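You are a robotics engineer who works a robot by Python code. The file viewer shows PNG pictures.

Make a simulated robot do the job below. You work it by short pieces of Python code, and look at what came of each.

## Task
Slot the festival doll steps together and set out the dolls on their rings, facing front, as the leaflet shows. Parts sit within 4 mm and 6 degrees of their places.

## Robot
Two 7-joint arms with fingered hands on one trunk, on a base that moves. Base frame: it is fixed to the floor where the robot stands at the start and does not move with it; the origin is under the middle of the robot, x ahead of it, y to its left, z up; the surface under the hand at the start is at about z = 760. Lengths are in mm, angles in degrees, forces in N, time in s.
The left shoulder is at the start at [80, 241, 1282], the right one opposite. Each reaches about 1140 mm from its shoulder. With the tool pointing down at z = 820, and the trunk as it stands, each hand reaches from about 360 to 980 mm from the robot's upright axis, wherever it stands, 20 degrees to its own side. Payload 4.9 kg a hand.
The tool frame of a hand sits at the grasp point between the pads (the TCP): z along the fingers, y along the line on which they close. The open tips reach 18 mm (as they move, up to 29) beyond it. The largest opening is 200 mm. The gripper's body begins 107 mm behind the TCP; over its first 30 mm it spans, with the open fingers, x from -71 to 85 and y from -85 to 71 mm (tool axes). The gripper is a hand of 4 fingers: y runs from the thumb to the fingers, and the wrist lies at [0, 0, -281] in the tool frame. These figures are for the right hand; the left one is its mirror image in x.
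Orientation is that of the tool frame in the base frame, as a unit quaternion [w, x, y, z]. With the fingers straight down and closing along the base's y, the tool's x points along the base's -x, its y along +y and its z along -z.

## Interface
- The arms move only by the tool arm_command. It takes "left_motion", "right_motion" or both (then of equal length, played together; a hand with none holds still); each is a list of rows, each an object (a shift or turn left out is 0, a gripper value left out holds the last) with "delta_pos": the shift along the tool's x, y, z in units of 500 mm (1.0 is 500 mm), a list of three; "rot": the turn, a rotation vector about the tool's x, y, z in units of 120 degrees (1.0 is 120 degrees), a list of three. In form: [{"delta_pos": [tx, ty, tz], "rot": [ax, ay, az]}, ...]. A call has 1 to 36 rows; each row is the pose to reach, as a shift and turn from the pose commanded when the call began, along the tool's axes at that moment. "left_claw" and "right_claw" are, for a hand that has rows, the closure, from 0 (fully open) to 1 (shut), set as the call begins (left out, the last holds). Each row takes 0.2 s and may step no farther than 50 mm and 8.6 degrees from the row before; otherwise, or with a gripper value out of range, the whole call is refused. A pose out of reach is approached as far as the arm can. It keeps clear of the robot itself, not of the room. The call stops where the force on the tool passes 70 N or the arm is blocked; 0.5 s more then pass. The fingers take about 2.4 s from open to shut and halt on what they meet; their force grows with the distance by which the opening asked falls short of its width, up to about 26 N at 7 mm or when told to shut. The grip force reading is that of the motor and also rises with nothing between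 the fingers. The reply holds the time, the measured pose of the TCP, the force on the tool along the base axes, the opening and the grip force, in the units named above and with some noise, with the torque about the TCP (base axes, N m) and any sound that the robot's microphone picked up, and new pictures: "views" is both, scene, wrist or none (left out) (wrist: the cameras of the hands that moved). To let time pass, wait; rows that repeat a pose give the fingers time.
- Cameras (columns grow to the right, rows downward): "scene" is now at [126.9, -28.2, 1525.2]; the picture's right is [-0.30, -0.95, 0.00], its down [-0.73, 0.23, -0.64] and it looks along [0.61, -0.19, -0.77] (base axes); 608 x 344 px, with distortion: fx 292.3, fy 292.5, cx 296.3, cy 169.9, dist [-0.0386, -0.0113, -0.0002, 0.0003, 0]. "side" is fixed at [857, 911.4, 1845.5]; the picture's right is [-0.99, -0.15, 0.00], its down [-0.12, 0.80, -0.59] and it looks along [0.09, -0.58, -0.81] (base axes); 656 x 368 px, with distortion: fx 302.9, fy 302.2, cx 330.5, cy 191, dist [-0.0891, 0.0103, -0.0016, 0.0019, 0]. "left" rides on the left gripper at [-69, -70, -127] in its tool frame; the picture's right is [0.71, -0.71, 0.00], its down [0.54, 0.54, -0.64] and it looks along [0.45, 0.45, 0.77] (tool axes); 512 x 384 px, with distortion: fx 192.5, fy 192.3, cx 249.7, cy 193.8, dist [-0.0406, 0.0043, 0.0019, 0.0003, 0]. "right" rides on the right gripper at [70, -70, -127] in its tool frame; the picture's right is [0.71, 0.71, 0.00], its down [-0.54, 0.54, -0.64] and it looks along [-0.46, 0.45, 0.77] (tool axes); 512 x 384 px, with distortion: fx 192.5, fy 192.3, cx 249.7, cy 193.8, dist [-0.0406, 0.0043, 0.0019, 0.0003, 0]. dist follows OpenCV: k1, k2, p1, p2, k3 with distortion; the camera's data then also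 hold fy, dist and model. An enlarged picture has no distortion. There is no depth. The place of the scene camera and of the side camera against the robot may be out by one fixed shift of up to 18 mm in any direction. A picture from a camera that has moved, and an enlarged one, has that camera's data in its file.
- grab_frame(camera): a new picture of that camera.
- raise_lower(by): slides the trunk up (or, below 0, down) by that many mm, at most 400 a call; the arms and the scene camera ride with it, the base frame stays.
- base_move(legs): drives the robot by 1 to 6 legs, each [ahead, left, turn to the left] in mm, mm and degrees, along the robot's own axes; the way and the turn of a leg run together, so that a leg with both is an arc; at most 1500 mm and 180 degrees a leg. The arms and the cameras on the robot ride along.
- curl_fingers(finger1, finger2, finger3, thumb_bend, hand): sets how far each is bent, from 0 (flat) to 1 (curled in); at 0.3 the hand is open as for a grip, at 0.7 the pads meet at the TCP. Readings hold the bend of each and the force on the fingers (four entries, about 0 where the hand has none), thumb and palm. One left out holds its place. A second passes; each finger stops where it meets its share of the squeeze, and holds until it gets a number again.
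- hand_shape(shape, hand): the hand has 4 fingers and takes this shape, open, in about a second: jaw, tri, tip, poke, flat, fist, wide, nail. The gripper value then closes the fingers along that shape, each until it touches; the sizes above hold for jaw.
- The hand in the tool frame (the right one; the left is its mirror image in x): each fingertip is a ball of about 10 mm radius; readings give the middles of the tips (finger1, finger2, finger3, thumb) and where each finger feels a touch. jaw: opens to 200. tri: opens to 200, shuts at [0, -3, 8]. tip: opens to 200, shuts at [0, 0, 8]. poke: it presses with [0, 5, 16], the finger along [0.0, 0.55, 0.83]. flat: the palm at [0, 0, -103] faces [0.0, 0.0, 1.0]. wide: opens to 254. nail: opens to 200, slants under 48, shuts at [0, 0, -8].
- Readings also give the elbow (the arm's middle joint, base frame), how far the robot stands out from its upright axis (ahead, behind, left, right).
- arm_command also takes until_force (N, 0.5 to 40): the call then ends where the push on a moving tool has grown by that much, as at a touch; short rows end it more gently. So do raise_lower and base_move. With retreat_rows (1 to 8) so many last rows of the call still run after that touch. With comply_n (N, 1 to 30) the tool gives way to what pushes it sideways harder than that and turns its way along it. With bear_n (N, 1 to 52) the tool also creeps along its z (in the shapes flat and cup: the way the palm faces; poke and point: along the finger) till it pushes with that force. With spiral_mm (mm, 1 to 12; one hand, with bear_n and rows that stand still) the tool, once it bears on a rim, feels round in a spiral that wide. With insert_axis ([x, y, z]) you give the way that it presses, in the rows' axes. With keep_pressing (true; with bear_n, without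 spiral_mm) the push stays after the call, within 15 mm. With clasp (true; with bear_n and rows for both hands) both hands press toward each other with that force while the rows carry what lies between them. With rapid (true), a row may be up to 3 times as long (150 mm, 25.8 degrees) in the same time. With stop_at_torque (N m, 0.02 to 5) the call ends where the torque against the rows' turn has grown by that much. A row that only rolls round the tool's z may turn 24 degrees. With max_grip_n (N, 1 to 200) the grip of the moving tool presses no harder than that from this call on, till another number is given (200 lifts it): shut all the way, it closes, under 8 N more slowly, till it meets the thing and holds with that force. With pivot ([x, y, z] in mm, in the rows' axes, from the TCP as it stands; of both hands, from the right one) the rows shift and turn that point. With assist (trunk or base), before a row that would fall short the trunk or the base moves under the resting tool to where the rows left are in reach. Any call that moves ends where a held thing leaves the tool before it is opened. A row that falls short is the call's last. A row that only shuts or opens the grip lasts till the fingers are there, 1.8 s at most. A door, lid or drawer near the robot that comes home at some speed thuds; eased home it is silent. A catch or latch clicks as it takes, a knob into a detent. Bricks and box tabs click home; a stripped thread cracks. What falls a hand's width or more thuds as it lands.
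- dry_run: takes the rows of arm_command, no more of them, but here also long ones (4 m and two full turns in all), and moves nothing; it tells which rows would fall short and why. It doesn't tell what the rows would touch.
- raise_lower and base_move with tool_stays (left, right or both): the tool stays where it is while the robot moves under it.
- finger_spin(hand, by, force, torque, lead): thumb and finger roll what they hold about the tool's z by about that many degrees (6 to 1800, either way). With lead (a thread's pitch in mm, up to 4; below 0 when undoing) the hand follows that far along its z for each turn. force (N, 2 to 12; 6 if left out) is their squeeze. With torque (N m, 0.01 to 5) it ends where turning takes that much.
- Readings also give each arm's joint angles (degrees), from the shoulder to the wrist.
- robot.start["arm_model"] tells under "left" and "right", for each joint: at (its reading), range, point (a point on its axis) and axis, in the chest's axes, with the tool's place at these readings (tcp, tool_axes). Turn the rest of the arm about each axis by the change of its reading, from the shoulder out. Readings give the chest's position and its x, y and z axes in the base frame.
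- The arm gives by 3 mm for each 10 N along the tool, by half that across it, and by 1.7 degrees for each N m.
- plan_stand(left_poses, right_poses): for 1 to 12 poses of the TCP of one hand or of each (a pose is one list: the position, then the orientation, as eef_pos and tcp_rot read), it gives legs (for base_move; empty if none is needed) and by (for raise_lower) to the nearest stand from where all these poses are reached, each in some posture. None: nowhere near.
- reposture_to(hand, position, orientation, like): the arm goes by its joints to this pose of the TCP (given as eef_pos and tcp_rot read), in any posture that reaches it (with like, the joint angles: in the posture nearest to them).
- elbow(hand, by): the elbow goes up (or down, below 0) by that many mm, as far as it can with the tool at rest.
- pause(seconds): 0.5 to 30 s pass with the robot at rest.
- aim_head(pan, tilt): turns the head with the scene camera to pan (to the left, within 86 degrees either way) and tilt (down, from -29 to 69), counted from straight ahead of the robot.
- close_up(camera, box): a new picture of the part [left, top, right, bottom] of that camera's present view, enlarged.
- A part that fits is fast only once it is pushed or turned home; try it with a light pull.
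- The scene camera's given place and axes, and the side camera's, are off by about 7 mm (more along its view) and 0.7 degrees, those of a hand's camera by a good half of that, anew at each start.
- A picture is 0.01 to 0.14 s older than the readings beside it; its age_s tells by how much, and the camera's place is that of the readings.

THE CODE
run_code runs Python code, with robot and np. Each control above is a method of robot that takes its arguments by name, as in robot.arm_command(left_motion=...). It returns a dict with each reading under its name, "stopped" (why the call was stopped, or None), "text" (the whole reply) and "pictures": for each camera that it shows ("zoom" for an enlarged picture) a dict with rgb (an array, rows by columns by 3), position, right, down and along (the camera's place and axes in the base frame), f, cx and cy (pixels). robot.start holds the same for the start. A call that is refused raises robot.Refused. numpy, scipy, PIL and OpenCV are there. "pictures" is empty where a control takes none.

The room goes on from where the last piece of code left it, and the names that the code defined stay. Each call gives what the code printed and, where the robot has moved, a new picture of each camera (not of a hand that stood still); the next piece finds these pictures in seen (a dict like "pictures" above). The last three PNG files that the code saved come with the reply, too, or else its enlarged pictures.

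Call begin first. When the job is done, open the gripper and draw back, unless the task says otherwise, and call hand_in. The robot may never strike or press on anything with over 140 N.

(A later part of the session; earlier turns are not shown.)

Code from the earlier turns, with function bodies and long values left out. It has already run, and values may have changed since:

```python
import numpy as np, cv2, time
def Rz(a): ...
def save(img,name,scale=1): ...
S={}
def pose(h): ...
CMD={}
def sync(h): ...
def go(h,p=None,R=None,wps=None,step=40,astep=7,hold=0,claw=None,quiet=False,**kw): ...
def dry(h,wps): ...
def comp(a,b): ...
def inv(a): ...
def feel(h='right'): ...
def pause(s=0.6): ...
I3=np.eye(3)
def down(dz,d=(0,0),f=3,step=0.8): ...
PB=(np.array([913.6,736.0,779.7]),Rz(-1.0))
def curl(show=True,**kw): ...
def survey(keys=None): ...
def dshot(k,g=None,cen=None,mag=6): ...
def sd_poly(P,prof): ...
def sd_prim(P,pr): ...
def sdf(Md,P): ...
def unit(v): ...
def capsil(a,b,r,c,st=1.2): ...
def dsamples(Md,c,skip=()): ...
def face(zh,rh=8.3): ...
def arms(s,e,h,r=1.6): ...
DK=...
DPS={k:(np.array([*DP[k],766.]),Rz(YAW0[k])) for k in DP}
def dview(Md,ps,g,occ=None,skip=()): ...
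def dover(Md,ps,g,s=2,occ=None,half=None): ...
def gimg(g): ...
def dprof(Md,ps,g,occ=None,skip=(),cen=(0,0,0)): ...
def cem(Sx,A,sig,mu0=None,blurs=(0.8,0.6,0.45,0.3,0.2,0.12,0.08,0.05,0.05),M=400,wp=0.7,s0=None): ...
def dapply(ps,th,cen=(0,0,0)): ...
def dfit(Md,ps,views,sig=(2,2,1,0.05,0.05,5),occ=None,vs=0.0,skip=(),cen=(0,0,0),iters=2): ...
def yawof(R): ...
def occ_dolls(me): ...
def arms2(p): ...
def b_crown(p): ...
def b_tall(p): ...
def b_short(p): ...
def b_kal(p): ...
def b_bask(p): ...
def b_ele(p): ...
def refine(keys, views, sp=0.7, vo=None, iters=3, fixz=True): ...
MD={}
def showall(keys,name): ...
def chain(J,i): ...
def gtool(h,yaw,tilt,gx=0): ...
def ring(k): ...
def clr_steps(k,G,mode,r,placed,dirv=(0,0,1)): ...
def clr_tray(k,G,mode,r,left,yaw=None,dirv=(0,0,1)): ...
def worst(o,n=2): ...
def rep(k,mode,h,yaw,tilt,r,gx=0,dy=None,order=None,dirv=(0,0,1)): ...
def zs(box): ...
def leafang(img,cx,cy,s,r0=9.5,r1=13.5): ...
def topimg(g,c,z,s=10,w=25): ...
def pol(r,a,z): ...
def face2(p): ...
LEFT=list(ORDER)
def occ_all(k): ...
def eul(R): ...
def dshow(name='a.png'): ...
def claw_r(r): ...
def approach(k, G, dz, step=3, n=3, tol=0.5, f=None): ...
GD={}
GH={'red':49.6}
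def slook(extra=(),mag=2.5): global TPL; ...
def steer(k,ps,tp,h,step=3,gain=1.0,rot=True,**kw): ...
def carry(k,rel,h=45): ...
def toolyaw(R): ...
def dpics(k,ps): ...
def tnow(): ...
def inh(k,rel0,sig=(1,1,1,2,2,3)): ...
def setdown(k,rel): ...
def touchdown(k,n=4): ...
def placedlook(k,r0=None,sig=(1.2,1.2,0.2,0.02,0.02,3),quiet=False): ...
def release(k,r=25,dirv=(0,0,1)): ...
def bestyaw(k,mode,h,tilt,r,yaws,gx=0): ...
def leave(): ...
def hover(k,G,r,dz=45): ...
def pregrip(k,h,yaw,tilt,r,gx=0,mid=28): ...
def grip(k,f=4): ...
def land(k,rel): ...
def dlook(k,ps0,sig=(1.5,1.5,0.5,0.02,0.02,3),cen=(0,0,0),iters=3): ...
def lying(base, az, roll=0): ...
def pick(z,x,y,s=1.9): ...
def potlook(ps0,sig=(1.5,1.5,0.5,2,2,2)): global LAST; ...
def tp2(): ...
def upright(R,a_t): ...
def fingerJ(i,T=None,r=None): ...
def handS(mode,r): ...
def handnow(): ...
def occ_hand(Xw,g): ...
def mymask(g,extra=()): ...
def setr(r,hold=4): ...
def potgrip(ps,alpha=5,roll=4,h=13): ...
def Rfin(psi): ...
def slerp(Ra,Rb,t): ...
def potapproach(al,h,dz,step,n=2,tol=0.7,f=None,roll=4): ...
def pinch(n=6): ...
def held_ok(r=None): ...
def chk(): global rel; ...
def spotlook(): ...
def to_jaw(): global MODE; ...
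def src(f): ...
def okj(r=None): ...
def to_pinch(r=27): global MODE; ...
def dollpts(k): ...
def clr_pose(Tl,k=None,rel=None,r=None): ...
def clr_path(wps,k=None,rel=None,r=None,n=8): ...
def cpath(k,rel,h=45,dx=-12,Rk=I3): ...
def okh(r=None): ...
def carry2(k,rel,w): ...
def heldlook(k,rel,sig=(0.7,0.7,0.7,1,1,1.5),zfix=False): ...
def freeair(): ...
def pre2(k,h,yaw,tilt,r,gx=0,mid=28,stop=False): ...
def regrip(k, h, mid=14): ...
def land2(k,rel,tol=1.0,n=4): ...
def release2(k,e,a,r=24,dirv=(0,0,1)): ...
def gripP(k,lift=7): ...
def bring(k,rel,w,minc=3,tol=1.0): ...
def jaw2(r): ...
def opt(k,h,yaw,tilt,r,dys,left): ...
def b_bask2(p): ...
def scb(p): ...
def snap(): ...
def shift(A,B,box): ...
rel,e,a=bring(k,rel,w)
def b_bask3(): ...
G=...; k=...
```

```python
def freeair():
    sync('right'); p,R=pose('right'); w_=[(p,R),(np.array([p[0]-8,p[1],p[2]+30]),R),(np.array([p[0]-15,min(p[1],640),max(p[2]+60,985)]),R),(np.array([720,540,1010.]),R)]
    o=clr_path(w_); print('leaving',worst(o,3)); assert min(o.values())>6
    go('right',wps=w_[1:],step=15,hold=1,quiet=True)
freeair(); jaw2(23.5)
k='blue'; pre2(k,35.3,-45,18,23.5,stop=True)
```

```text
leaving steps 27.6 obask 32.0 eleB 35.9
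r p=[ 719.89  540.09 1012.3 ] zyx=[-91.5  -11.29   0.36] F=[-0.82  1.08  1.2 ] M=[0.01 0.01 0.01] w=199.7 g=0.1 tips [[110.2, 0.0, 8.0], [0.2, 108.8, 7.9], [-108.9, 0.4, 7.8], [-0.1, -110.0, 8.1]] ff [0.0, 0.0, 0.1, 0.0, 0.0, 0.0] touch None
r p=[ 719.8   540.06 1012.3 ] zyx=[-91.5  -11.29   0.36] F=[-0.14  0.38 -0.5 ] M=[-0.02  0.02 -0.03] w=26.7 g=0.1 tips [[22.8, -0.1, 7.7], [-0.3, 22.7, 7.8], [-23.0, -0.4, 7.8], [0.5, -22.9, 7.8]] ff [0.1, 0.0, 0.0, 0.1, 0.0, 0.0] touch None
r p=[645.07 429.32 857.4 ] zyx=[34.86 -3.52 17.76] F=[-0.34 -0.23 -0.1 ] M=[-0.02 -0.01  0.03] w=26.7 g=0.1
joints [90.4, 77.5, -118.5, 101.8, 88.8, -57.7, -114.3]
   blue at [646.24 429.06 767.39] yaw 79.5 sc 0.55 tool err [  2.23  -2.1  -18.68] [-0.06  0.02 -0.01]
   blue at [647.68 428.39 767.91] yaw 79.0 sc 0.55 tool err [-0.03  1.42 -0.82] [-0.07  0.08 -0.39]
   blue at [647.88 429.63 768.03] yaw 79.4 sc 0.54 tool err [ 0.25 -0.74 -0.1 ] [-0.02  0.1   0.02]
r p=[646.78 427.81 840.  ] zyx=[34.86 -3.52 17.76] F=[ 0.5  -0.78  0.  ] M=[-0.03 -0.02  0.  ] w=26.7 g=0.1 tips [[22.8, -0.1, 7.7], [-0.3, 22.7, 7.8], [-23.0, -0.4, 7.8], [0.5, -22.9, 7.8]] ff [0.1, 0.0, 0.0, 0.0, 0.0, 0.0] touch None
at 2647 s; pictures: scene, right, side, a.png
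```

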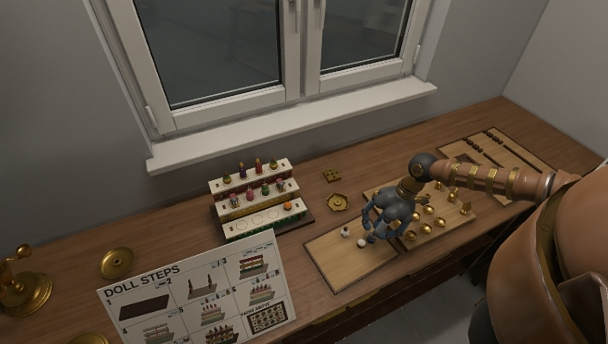

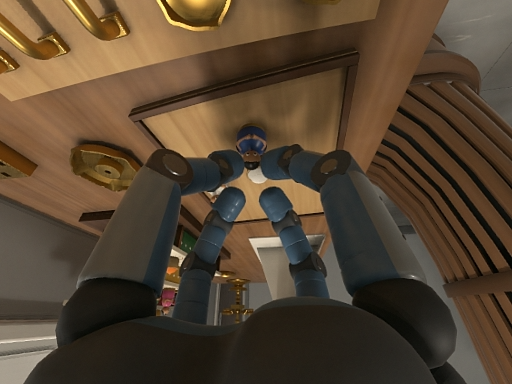

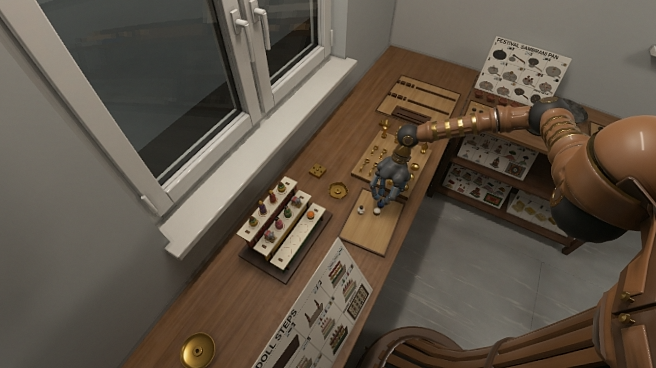

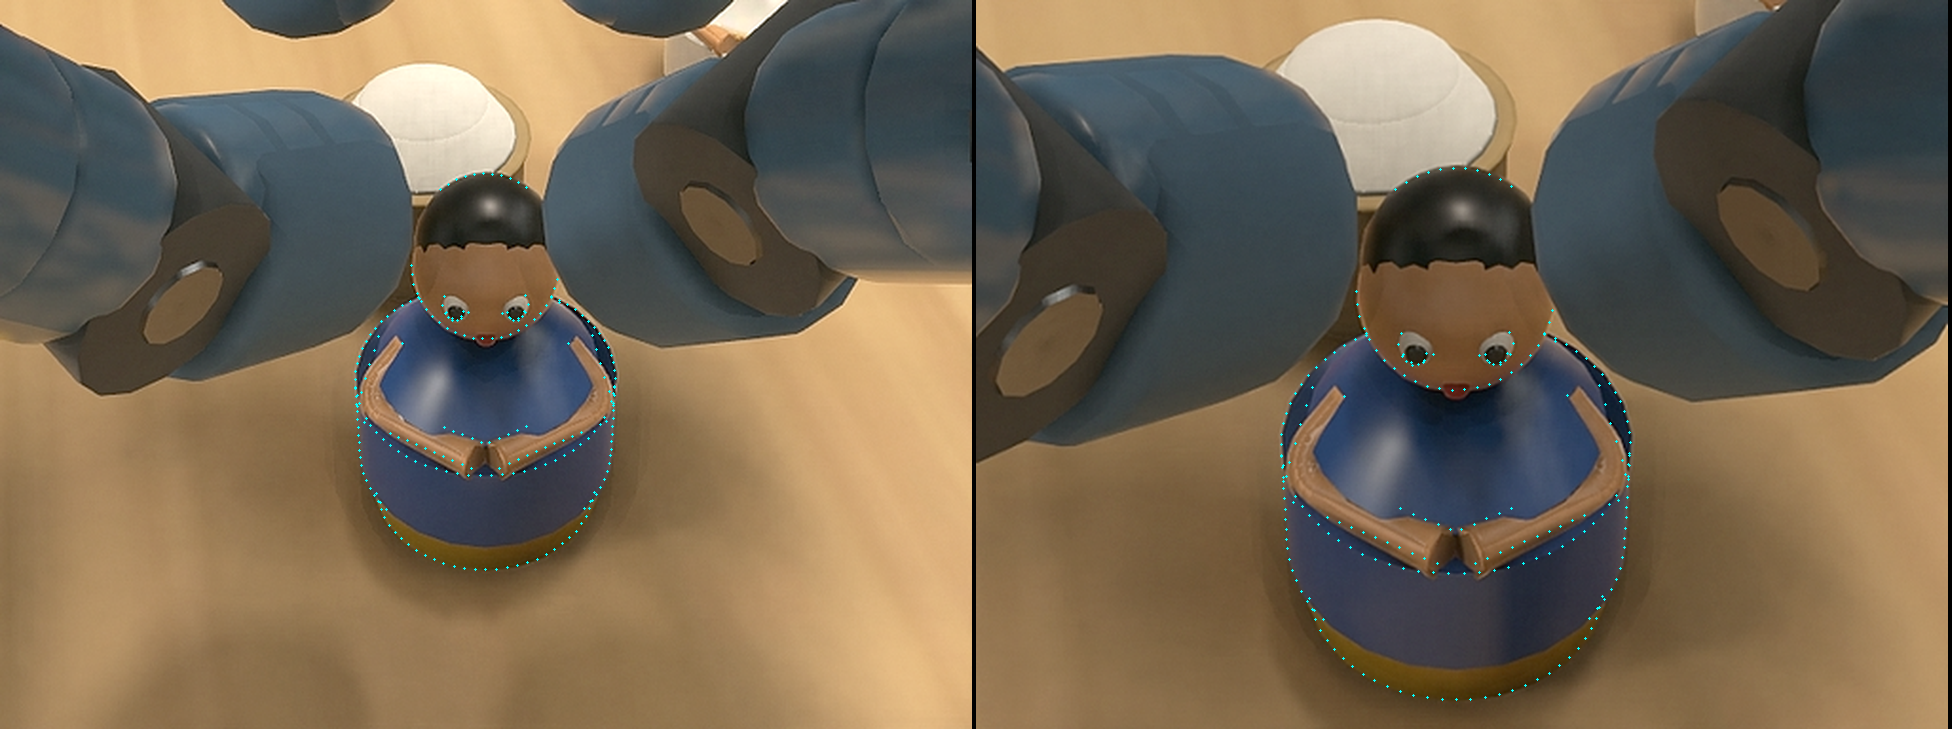

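```python
ok=approach(k,GD[k],14,step=3,n=2,tol=1.0,f=4) and approach(k,GD[k],0,step=1.5,n=3,tol=0.7,f=4); assert ok
rel=grip(k); feel(); pause(3); rel,ps,tool=inh(k,rel,sig=(0.7,0.7,0.7,1.5,1.5,1.5)); dshow('b.png')
w=cpath(k,rel,50); print(dry('right',w))
```

```text
blue at [647.94 429.75 767.89] yaw 79.2 sc 0.54 tool err [  0.3   -0.62 -14.24] [-0.02  0.1  -0.24]
   blue at [647.83 429.44 768.06] yaw 78.9 sc 0.45 tool err [ 0.02  0.66 -0.7 ] [-0.03 -0.03 -0.42]
   blue at [647.79 429.41 768.11] yaw 79.0 sc 0.44 tool err [ -0.01   0.63 -14.66] [-0.03 -0.03 -0.31]
   blue at [646.53 430.03 768.11] yaw 79.1 sc 0.44 tool err [ 0.35 -1.29 -0.36] [-0.04  0.1  -0.28]
   blue at [647.7  430.18 768.16] yaw 78.9 sc 0.45 tool err [-0.54 -1.23  0.58] [-0.06  0.05 -0.43]
   blue at [648.66 428.96 767.69] yaw 78.7 sc 0.46 tool err [0.46 0.64 0.15] [-0.09  0.03 -0.67]
r p=[646.73 426.2  811.  ] zyx=[34.95 -3.35 17.81] F=[-0.77  0.36  1.4 ] M=[-0.03  0.02 -0.04] w=13.2 g=4.4 tips [[16.0, -0.4, 7.7], [-0.5, 16.3, 7.3], [-16.4, 0.4, 8.9], [0.3, -15.8, 8.4]] ff [4.8, 2.8, 4.5, 0.0, 2.9, 0.0] touch [[11.5, -1.9, 13.1], [-0.2, 8.5, 7.2], [-8.6, 0.7, 7.9], [-0.1, -8.6, 7.5]]
   in hand: grip point [0.06 0.5  7.52] doll rpy [-1.6  -3.48 78.67] base z 782.5 sc 0.32
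   in hand: grip point [0.18 0.4  7.35] doll rpy [-1.61 -3.96 78.61] base z 782.6 sc 0.35
r p=[647.58 426.51 825.  ] zyx=[34.82 -3.32 17.65] F=[-0.23  0.34  0.2 ] M=[-0.03 -0.    0.05] w=12.7 g=2.8 tips [[17.4, 0.7, 7.7], [-0.5, 16.3, 7.3], [-16.6, -0.3, 7.6], [0.3, -15.8, 8.4]] ff [1.7, 2.7, 3.1, 0.1, 2.9, 0.0] touch [[7.9, 0.2, 8.3], [-0.4, 9.1, 8.7], [-8.1, -0.1, 8.2], [0.6, -7.6, 8.3]]
   in hand: grip point [0.38 0.47 7.26] doll rpy [-1.62 -3.32 78.8 ] base z 782.6 sc 0.35
path clearance steps 18.0 obask 19.3 green 27.2 eleB 32.6
every row is in reach
right fingertips at the last pose, as now bent (base frame): [[1034.0, 391.0, 913.0], [1056.0, 383.0, 919.0], [1048.0, 360.0, 919.0], [1027.0, 369.0, 913.0]]
at 2664 s; pictures: scene, right, side, b.png
```

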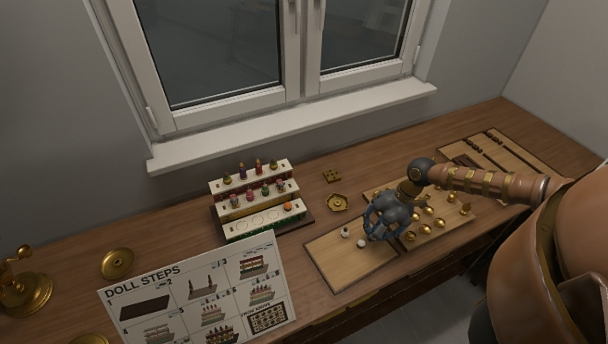

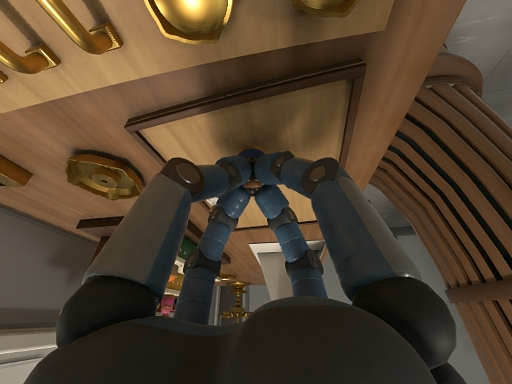

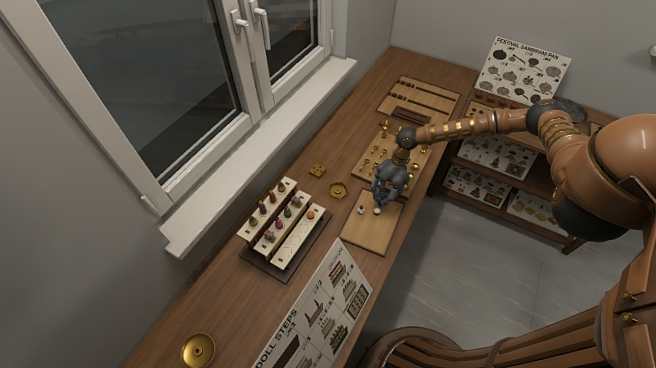

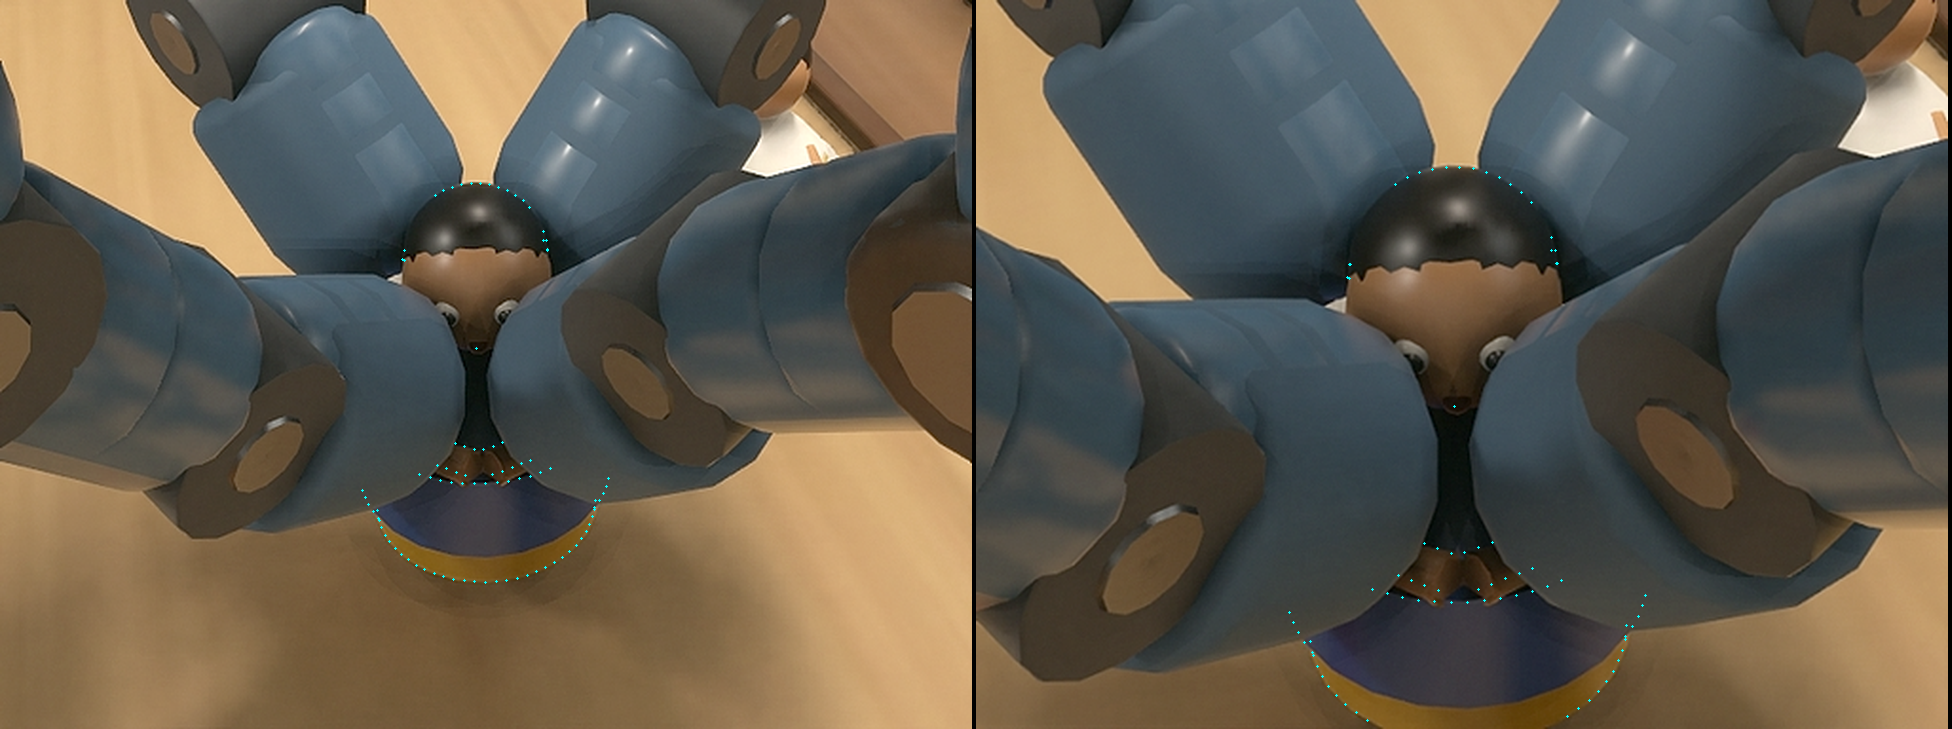

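```python
def avgtouch(n=6):
    A=[];B=[];F=[]
    for i in range(n):
        pause(0.7); t=S['right_touch']
        if all(x is not None for x in t): A.append(t); B.append(S['right_fingertips']); F.append(S['right_finger forces'])
    print('touch z',np.mean(A,0)[:,2],'tip z',np.mean(B,0)[:,2],'ff',np.mean(F,0))
p0,R0=CMD['right']; p0=p0-[0,0,8]; r=go('right',p0,R0,step=1.5,hold=1,quiet=True); okj(r)
avgtouch(); A=snap(); rel,ps,tool=inh(k,rel,sig=(0.4,0.4,0.4,1,1,1))
r=go('right',wps=[(p0+[0,0,10],R0),(p0+[4,0,1],R0),(p0+[0,-4,10],R0),(p0,R0)],step=8,hold=2,quiet=True); okj(r); pause(6)
avgtouch(); B=snap(); rel,ps,tool=inh(k,rel,sig=(0.4,0.4,0.4,1,1,1))
save(np.hstack([A,B,np.clip(128+2*(A.astype(int)-B),0,255).astype(np.uint8)]),'a.png')
```

```text
touch z [7.8  8.27 7.92 7.97] tip z [7.7 7.3 7.6 8.4] ff [2.   2.8  2.9  0.03 3.1  0.05]
   in hand: grip point [0.39 0.47 7.25] doll rpy [-1.51 -3.27 78.99] base z 774.9 sc 0.36
touch z [7.98 7.95 8.25 7.73] tip z [7.7 7.3 7.6 8.4] ff [2.   2.82 2.88 0.02 3.08 0.05]
   in hand: grip point [0.39 0.47 7.24] doll rpy [-1.59 -3.16 79.02] base z 774.4 sc 0.36
at 2683 s; pictures: scene, right, side, a.png
```

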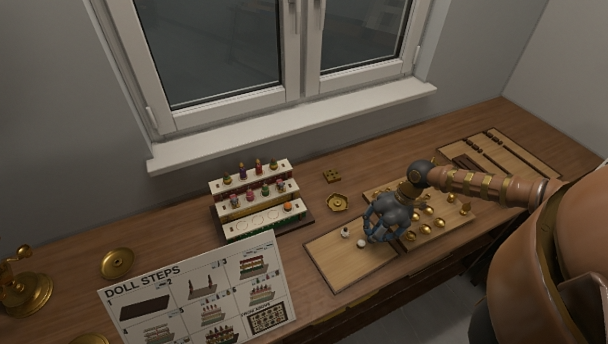

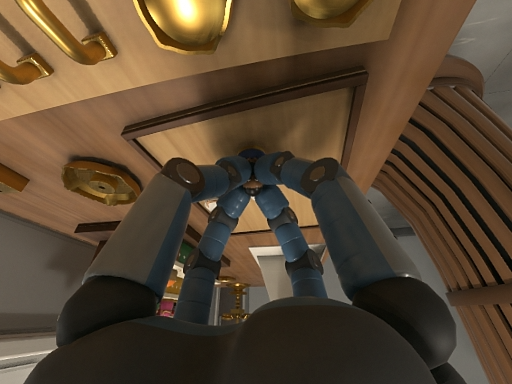

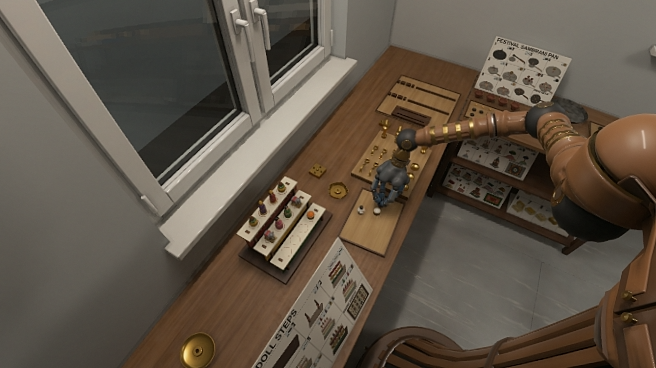

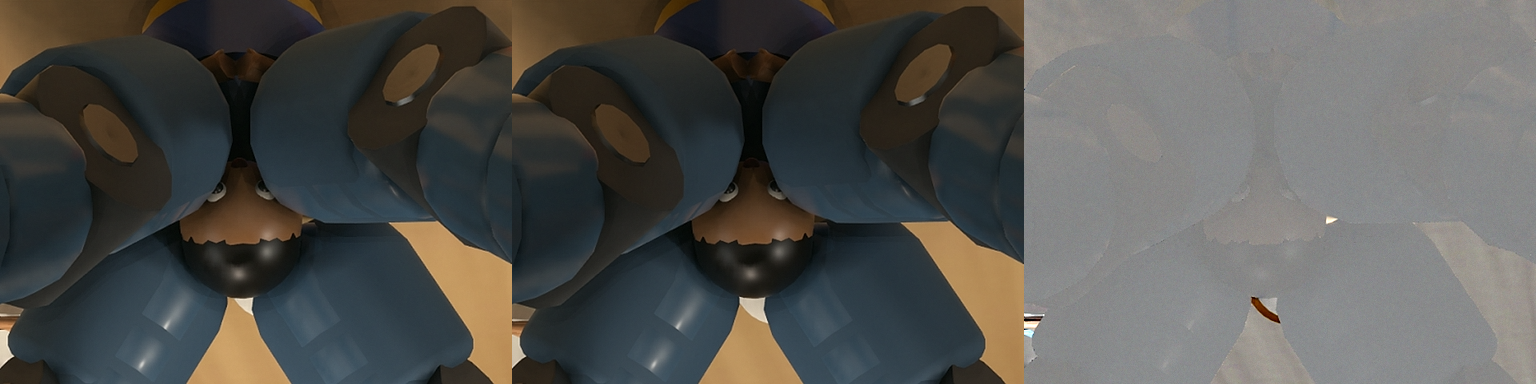

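```python
p0,R0=CMD['right']; dR=Rz(yawof(ps[1]))@ps[1].T
r=go('right',p0,dR@R0,step=1,astep=1,hold=2,quiet=True); okj(r); rel,ps,tool=inh(k,rel,sig=(0.4,0.4,0.4,1,1,1))
r=down(ps[0][2]-768+0.8,f=2.5,step=0.5); pause(1); print(S['right_mean force']); rel,ps,tool=inh(k,rel,sig=(0.6,0.6,0.6,1,1,1))
if S['right_mean force'][2]<0.7 and ps[0][2]>768.3: touchdown(k,2); rel,ps,tool=inh(k,rel,sig=(0.6,0.6,0.6,1,1,1))
assert ps[0][2]<769
b=0.3+(110-23.5)/250; curl(show=False,finger1=b,finger2=b,finger3=b,thumb_bend=b); pause(2); go('right',claw=claw_r(23.5),hold=2,quiet=True); feel()
DPS[k]=(np.r_[ps[0][:2],767.9],Rz(yawof(ps[1])))
GD[k]=gtool(34.7,-45,13.5); GH[k]=35.3
ok=approach(k,GD[k],0,step=1,n=4,tol=0.6,f=4); feel(); dshow()
```

```text
in hand: grip point [0.4  0.46 7.23] doll rpy [-0.12 -0.09 79.45] base z 774.7 sc 0.36
STOPPED: stopped in row 16 (right hand): the force on the tool changed by as much as was asked; the commanded pose now lies on the row's line, as far along as the tool got
r p=[647.61 426.41 811.6 ] zyx=[34.78 -1.33 14.93] F=[ 0.59 -0.74  0.9 ] M=[ 0.03  0.   -0.01] w=12.5 g=3.7
[0.17, -0.18, 0.67]
   in hand: grip point [0.57 0.98 7.12] doll rpy [-0.77  0.02 79.73] base z 769.2 sc 0.33
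r p=[648.08 426.58 810.5 ] zyx=[34.78 -1.33 14.93] F=[0.09 0.03 2.8 ] M=[-0.03 -0.    0.  ] w=12.9 g=4.1
   mean F [0.37, -0.53, 2.36]
   in hand: grip point [0.31 1.02 6.96] doll rpy [-0.94 -0.13 79.58] base z 768.6 sc 0.34
r p=[646.93 425.95 810.2 ] zyx=[34.78 -1.33 14.93] F=[ 0.13 -0.06  0.3 ] M=[ 0.   -0.01  0.01] w=26.7 g=0.2 tips [[22.9, -0.1, 8.1], [0.6, 22.7, 7.8], [-22.5, -0.1, 7.8], [-0.3, -23.5, 8.1]] ff [0.0, 0.0, 0.0, 0.0, 0.0, 0.0] touch None
   blue at [644.86 428.03 767.76] yaw 80.4 sc 0.47 tool err [-0.95  0.54  1.  ] [-1.6  -1.14  0.55]
   blue at [645.01 427.35 768.06] yaw 80.2 sc 0.47 tool err [ 0.08 -0.65 -0.49] [ 0.01 -0.32 -0.11]
   blue at [646.33 427.59 767.97] yaw 80.3 sc 0.46 tool err [0.54 0.05 0.3 ] [-0.05 -0.32 -0.  ]
r p=[646.64 426.16 810.5 ] zyx=[35.41 -2.11 13.3 ] F=[-0.55  0.33  1.1 ] M=[-0.03 -0.03  0.  ] w=26.6 g=0.1 tips [[22.9, -0.1, 8.1], [0.6, 22.7, 7.8], [-22.7, 0.8, 7.9], [-0.3, -23.5, 8.1]] ff [0.1, 0.0, 0.0, 0.1, 0.1, 0.1] touch None
at 2699 s; pictures: scene, right, side, a.png
```

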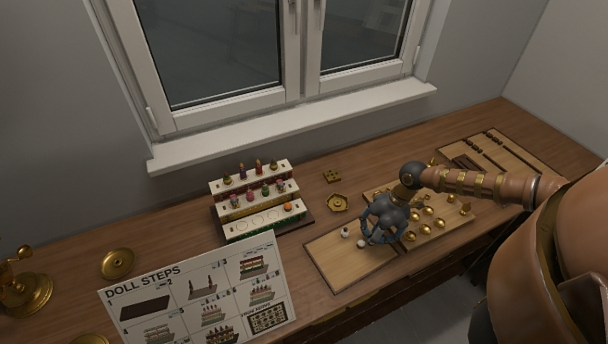

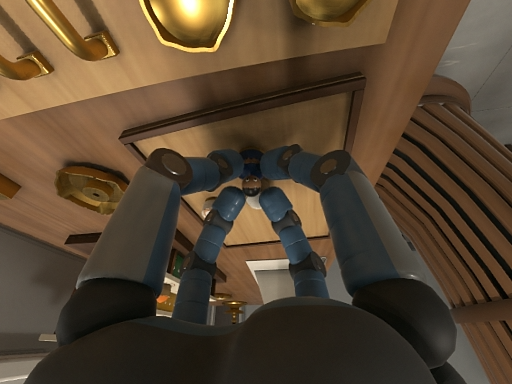

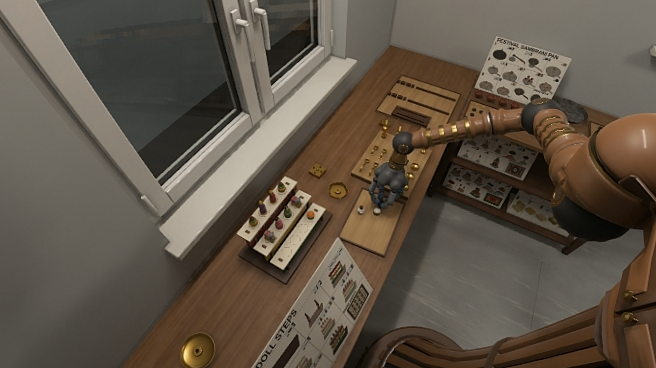

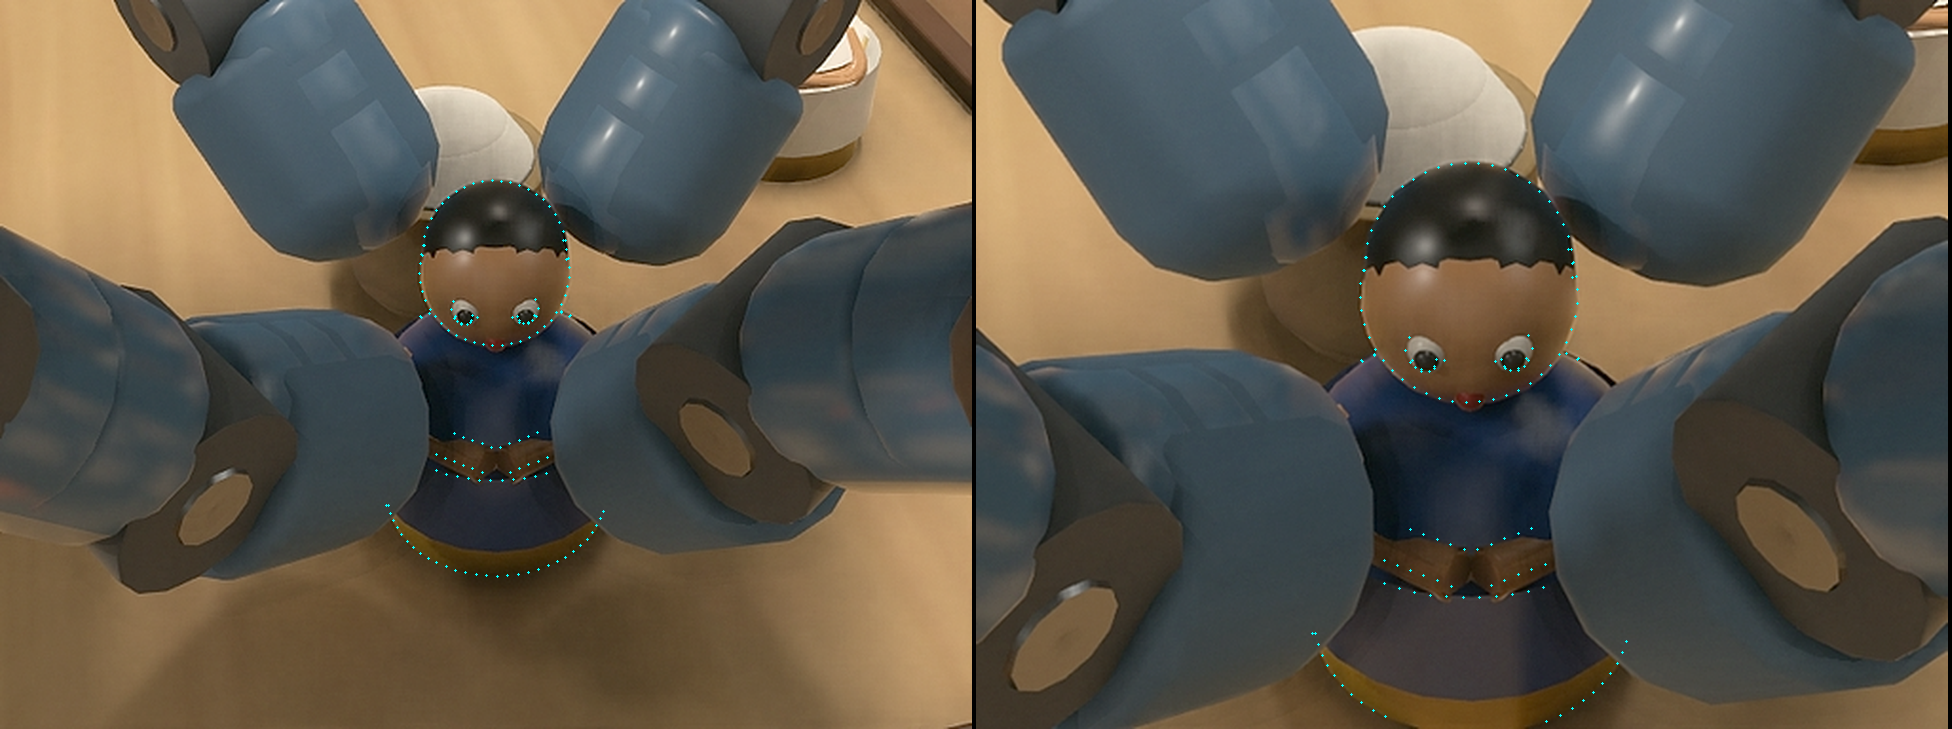

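```python
rel=grip(k); avgtouch(); rel,ps,tool=inh(k,rel,sig=(0.7,0.7,0.7,1.5,1.5,1.5)); dshow('b.png')
w=cpath(k,rel,50); print(dry('right',w))
T=comp(comp(PB,(ring(k),I3)),inv(rel)); print(worst(clr_pose(T),4),'| open',worst(clr_pose(T,r=23),4))
```

```text
r p=[646.64 426.16 810.5 ] zyx=[35.41 -2.11 13.3 ] F=[ 0.04 -0.41  0.6 ] M=[ 0.    0.   -0.01] w=13.1 g=4.3 tips [[17.0, 0.3, 8.0], [0.0, 16.5, 8.7], [-14.6, -0.4, 9.3], [-0.5, -15.3, 7.8]] ff [4.7, 3.7, 4.8, 0.1, 3.6, 0.0] touch [[11.4, -1.5, 9.7], [1.0, 8.6, 7.9], [-7.6, -1.1, 8.0], [-0.2, -7.8, 7.0]]
   in hand: grip point [1.26 0.4  6.34] doll rpy [-1.5  -2.07 80.42] base z 781.4 sc 0.34
   in hand: grip point [1.31 0.34 6.26] doll rpy [-1.48 -2.15 80.42] base z 781.4 sc 0.35
touch z [9.9  7.15 7.42 7.03] tip z [8.   8.7  7.97 7.8 ] ff [4.68 3.32 4.85 0.08 3.68 0.03]
   in hand: grip point [1.32 0.27 6.04] doll rpy [-1.58 -2.84 80.47] base z 781.7 sc 0.35
path clearance steps 18.0 obask 19.3 green 25.2 eleB 30.5
every row is in reach
right fingertips at the last pose, as now bent (base frame): [[1037.0, 388.0, 912.0], [1059.0, 379.0, 917.0], [1050.0, 359.0, 916.0], [1029.0, 366.0, 912.0]]
steps 5.1 eleB 6.2 pink 11.2 green 20.1 | open steps 1.5 eleB 2.0 pink 6.6 obask 16.7
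at 2710 s; pictures: scene, right, side, b.png
```

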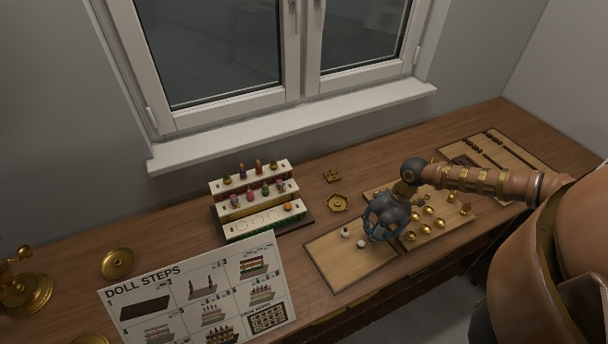

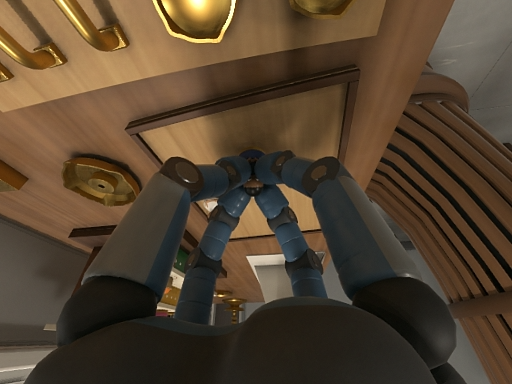

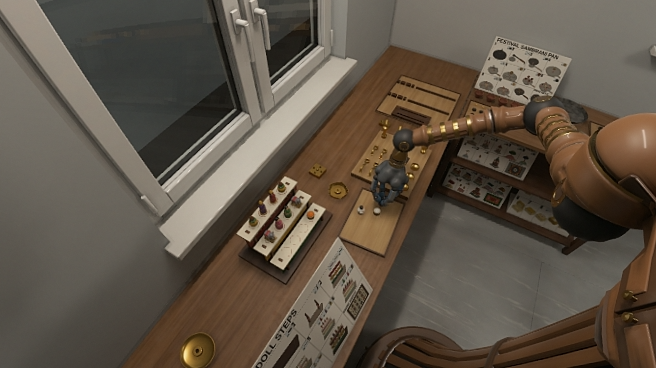

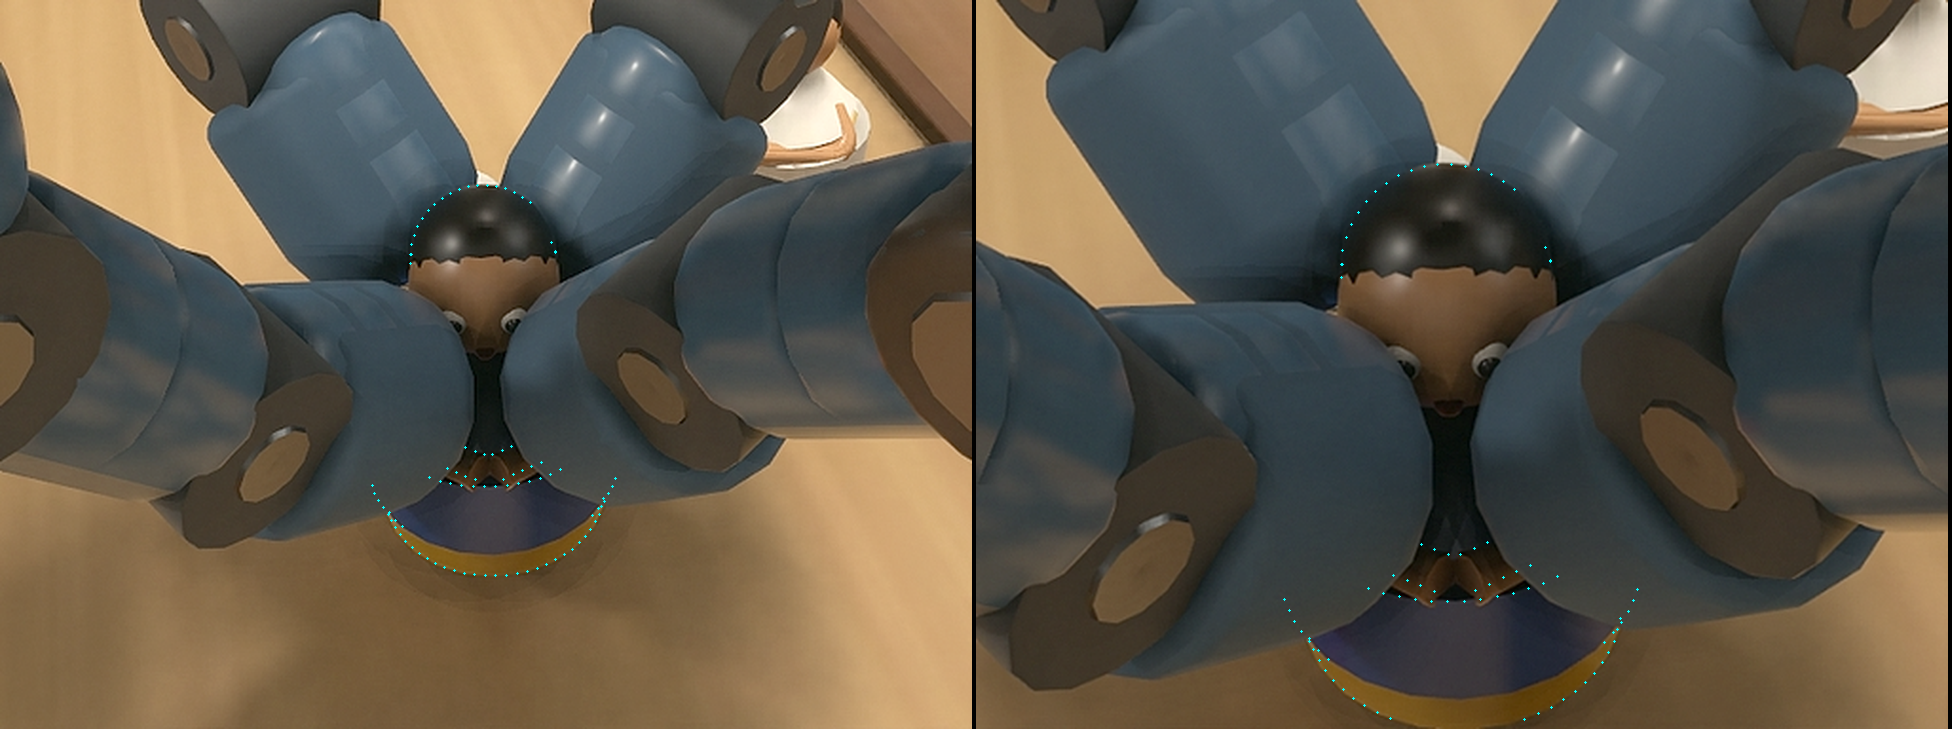

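```python
Rk=Rz(-yawof(LAST[1][1]))@LAST[1][1]; print(eul(Rk))
w=cpath(k,rel,50,Rk=Rk)
T=comp(comp(PB,(ring(k)+[0,0,0.5],Rk)),inv(rel)); print(worst(clr_pose(T),4),'| open',worst(clr_path([T,(T[0]+[0,0,50],T[1])],r=23),4))
carry2(k,rel,w)
rel,ps,tp,e,a=heldlook(k,rel); feel(); dshow()
```

```text
[-1.58 -2.84  0.  ]
path clearance steps 18.3 obask 19.7 green 27.2 leaflet 32.2
steps 7.7 eleB 12.3 pink 14.1 obask 21.5 | open steps 4.3 eleB 8.3 pink 9.8 obask 18.0
elbow [527.3, 164.1, 1256.5] joints [65.4, 68.8, -102.2, 103.6, 56.9, -74.0, 0.3]
r p=[850.88 708.55 922.4 ] zyx=[-46.6  -13.54  -0.13] F=[-0.46 -0.49 -0.7 ] M=[ 0.03 -0.01 -0.01] w=13.1 g=4.2
elbow [612.9, 200.2, 1240.1] joints [52.3, 66.0, -100.0, 103.5, 53.0, -78.8, 12.1]
   in hand: grip point [1.36 0.35 5.59] doll rpy [-1.4  -2.79 -0.98] base z 880.4 sc 0.39
   vs ring [ 0.76 -0.1  48.55] rpy [-1.44 -2.82 -0.12] | steps [913.99 736.2  778.86] inl 0.82 n 1363
r p=[850.88 708.55 922.4 ] zyx=[-46.6  -13.54  -0.13] F=[-0.46 -0.49 -0.7 ] M=[ 0.03 -0.01 -0.01] w=13.1 g=4.2 tips [[17.0, 0.3, 8.0], [0.5, 16.7, 8.7], [-15.5, -0.3, 7.9], [0.3, -14.8, 8.5]] ff [4.7, 3.1, 3.7, 0.0, 3.9, 0.0] touch [[10.4, -0.5, 9.3], [0.1, 8.7, 6.2], [-8.6, -0.6, 8.3], [-0.8, -8.4, 7.7]]
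at 2727 s; pictures: scene, right, side, a.png
```

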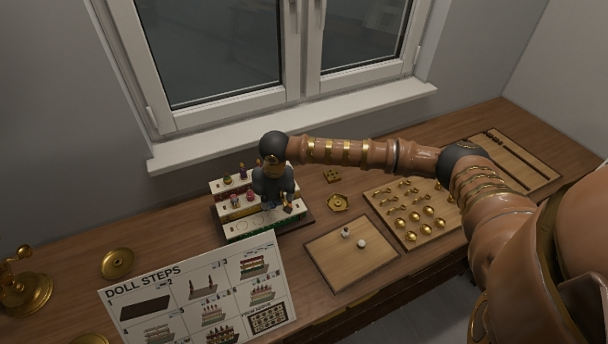

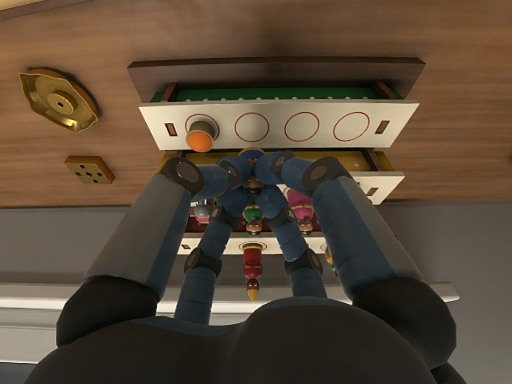

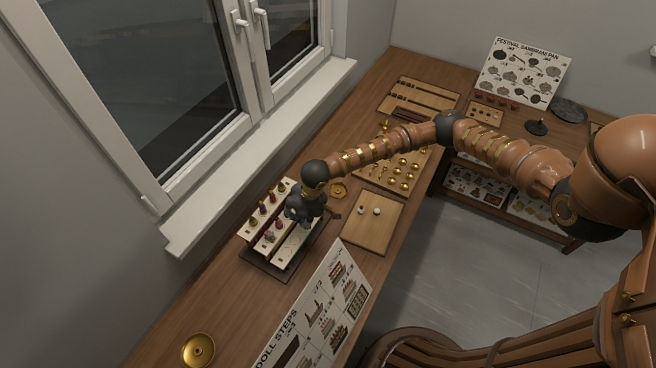

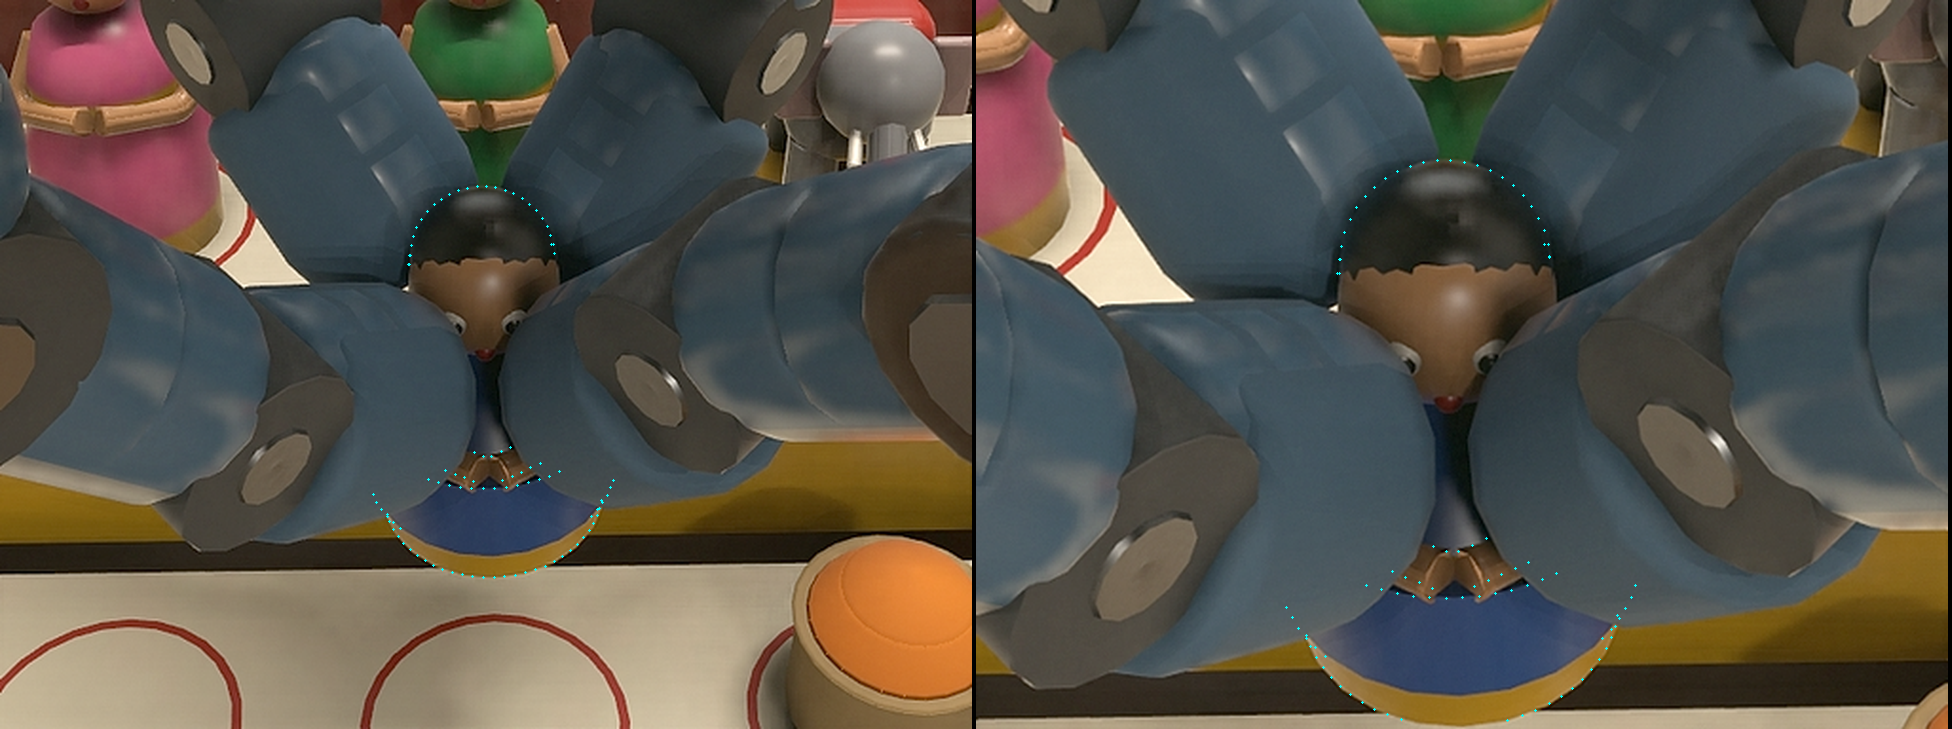

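```python
def land3(k,rel,off=(0,0),tol=1.0,n=4,zc=0.5):
    off=np.array(off,float)
    def shift(e,h,step,g=1.0):
        p,R=CMD['right']; r=go('right',p+np.r_[-g*(e[:2]-off),h-e[2]],R,step=step,hold=2,quiet=True); okh(r)
    rel,ps,tp,e,a=heldlook(k,rel)
    if e[2]>18: shift(e,14,3); rel,ps,tp,e,a=heldlook(k,rel)
    if abs(a[2])>1.2 and DK[k]!='bask':
        p,R=CMD['right']; go('right',p,Rz(-a[2])@R,hold=2,quiet=True); rel,ps,tp,e,a=heldlook(k,rel)
    if e[2]>6: shift(e,4.5,2); rel,ps,tp,e,a=heldlook(k,rel)
    for it in range(n):
        if it: shift(e,3,1,0); rel,ps,tp,e,a=heldlook(k,rel)
        r=down(max(e[2]+0.4,0.9),d=-0.7*(e[:2]-off),f=2.5,step=0.5); pause(1); F=S['right_mean force'][2]
        rel,ps,tp,e,a=heldlook(k,rel); print('   F',F)
        for j in range(3):
            if F>0.8 or e[2]<zc: break
            down(max(e[2]+0.2,0.9),d=-0.5*(e[:2]-off),f=2.5,step=0.4); pause(1); F=S['right_mean force'][2]; rel,ps,tp,e,a=heldlook(k,rel); print('   F',F)
        eh=e[:2]+np.radians([a[1],-a[0]])*GH[k]; m=0.65*e[:2]+0.35*eh
        print('  base',e,'head',eh,'mix',m)
        if np.hypot(*m)<tol: break
    feel(); dshow(); return rel,e,a
rel,e,a=land3(k,rel,off=(0.5,-0.3))
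```

```text
in hand: grip point [1.48 0.25 5.39] doll rpy [-1.41 -2.93 -0.76] base z 880.6 sc 0.39
   vs ring [ 0.64 -0.1  48.72] rpy [-1.45 -2.96  0.1 ] | steps [914.   736.19 778.85] inl 0.81 n 1354
   in hand: grip point [1.55 0.35 5.45] doll rpy [-0.99 -3.03 -1.12] base z 846.7 sc 0.34
   vs ring [ 0.35 -0.47 13.82] rpy [-1.06 -3.01 -0.16] | steps [914.41 736.16 779.9 ] inl 0.82 n 1156
   in hand: grip point [1.57 0.35 5.47] doll rpy [-0.97 -3.11 -0.93] base z 837.1 sc 0.33
   vs ring [1.23 0.16 3.68] rpy [-1.04 -3.08 -0.08] | steps [915.42 735.59 780.51] inl 0.81 n 1143
r p=[849.55 708.38 875.  ] zyx=[-46.45 -13.51  -0.23] F=[-0.8  -0.72  2.4 ] M=[ 0.03 -0.02 -0.01] w=13.9 g=4.0
   in hand: grip point [ 1.4  -0.04  5.34] doll rpy [-1.74 -2.82 -1.23] base z 834.5 sc 0.34
   vs ring [-0.85 -1.54  1.45] rpy [-1.79 -2.73 -0.25] | steps [914.07 735.4  780.21] inl 0.82 n 1116
   F 1.86
  base [-0.85 -1.54  1.45] head [-2.53 -0.44] mix [-1.43 -1.15]
   in hand: grip point [ 1.41 -0.01  5.51] doll rpy [-1.28 -3.58 -1.5 ] base z 834.7 sc 0.33
   vs ring [ 0.24 -1.37  1.59] rpy [-1.34 -3.49 -0.51] | steps [914.04 735.42 780.24] inl 0.81 n 1138
STOPPED: stopped in row 6 (right hand): the force on the tool changed by as much as was asked; the commanded pose now lies on the row's line, as far along as the tool got
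r p=[850.02 709.73 875.3 ] zyx=[-46.45 -13.51  -0.23] F=[-0.48  0.15  1.5 ] M=[-0.02 -0.02  0.  ] w=12.9 g=4.1
   in hand: grip point [ 1.47 -0.1   5.43] doll rpy [-1.59 -2.58 -1.55] base z 832.5 sc 0.34
   vs ring [-0.21 -0.69  1.35] rpy [-1.65 -2.5  -0.67] | steps [912.74 735.9  778.28] inl 0.83 n 1170
   F 1.88
  base [-0.21 -0.69  1.35] head [-1.75  0.33] mix [-0.75 -0.33]
r p=[850.15 709.67 875.5 ] zyx=[-46.45 -13.51  -0.23] F=[-0.24  0.66  2.7 ] M=[0.01 0.06 0.  ] w=12.1 g=3.4 tips [[17.0, 0.3, 8.0], [0.5, 16.7, 8.7], [-15.7, -0.9, 9.4], [0.1, -15.7, 8.3]] ff [5.8, 3.9, 4.3, 0.0, 3.5, 0.1] touch [[10.4, -1.8, 12.1], [-0.1, 9.8, 8.2], [-7.5, 0.0, 7.7], [-0.2, -7.7, 7.9]]
at 2741 s; pictures: scene, right, side, a.png
```

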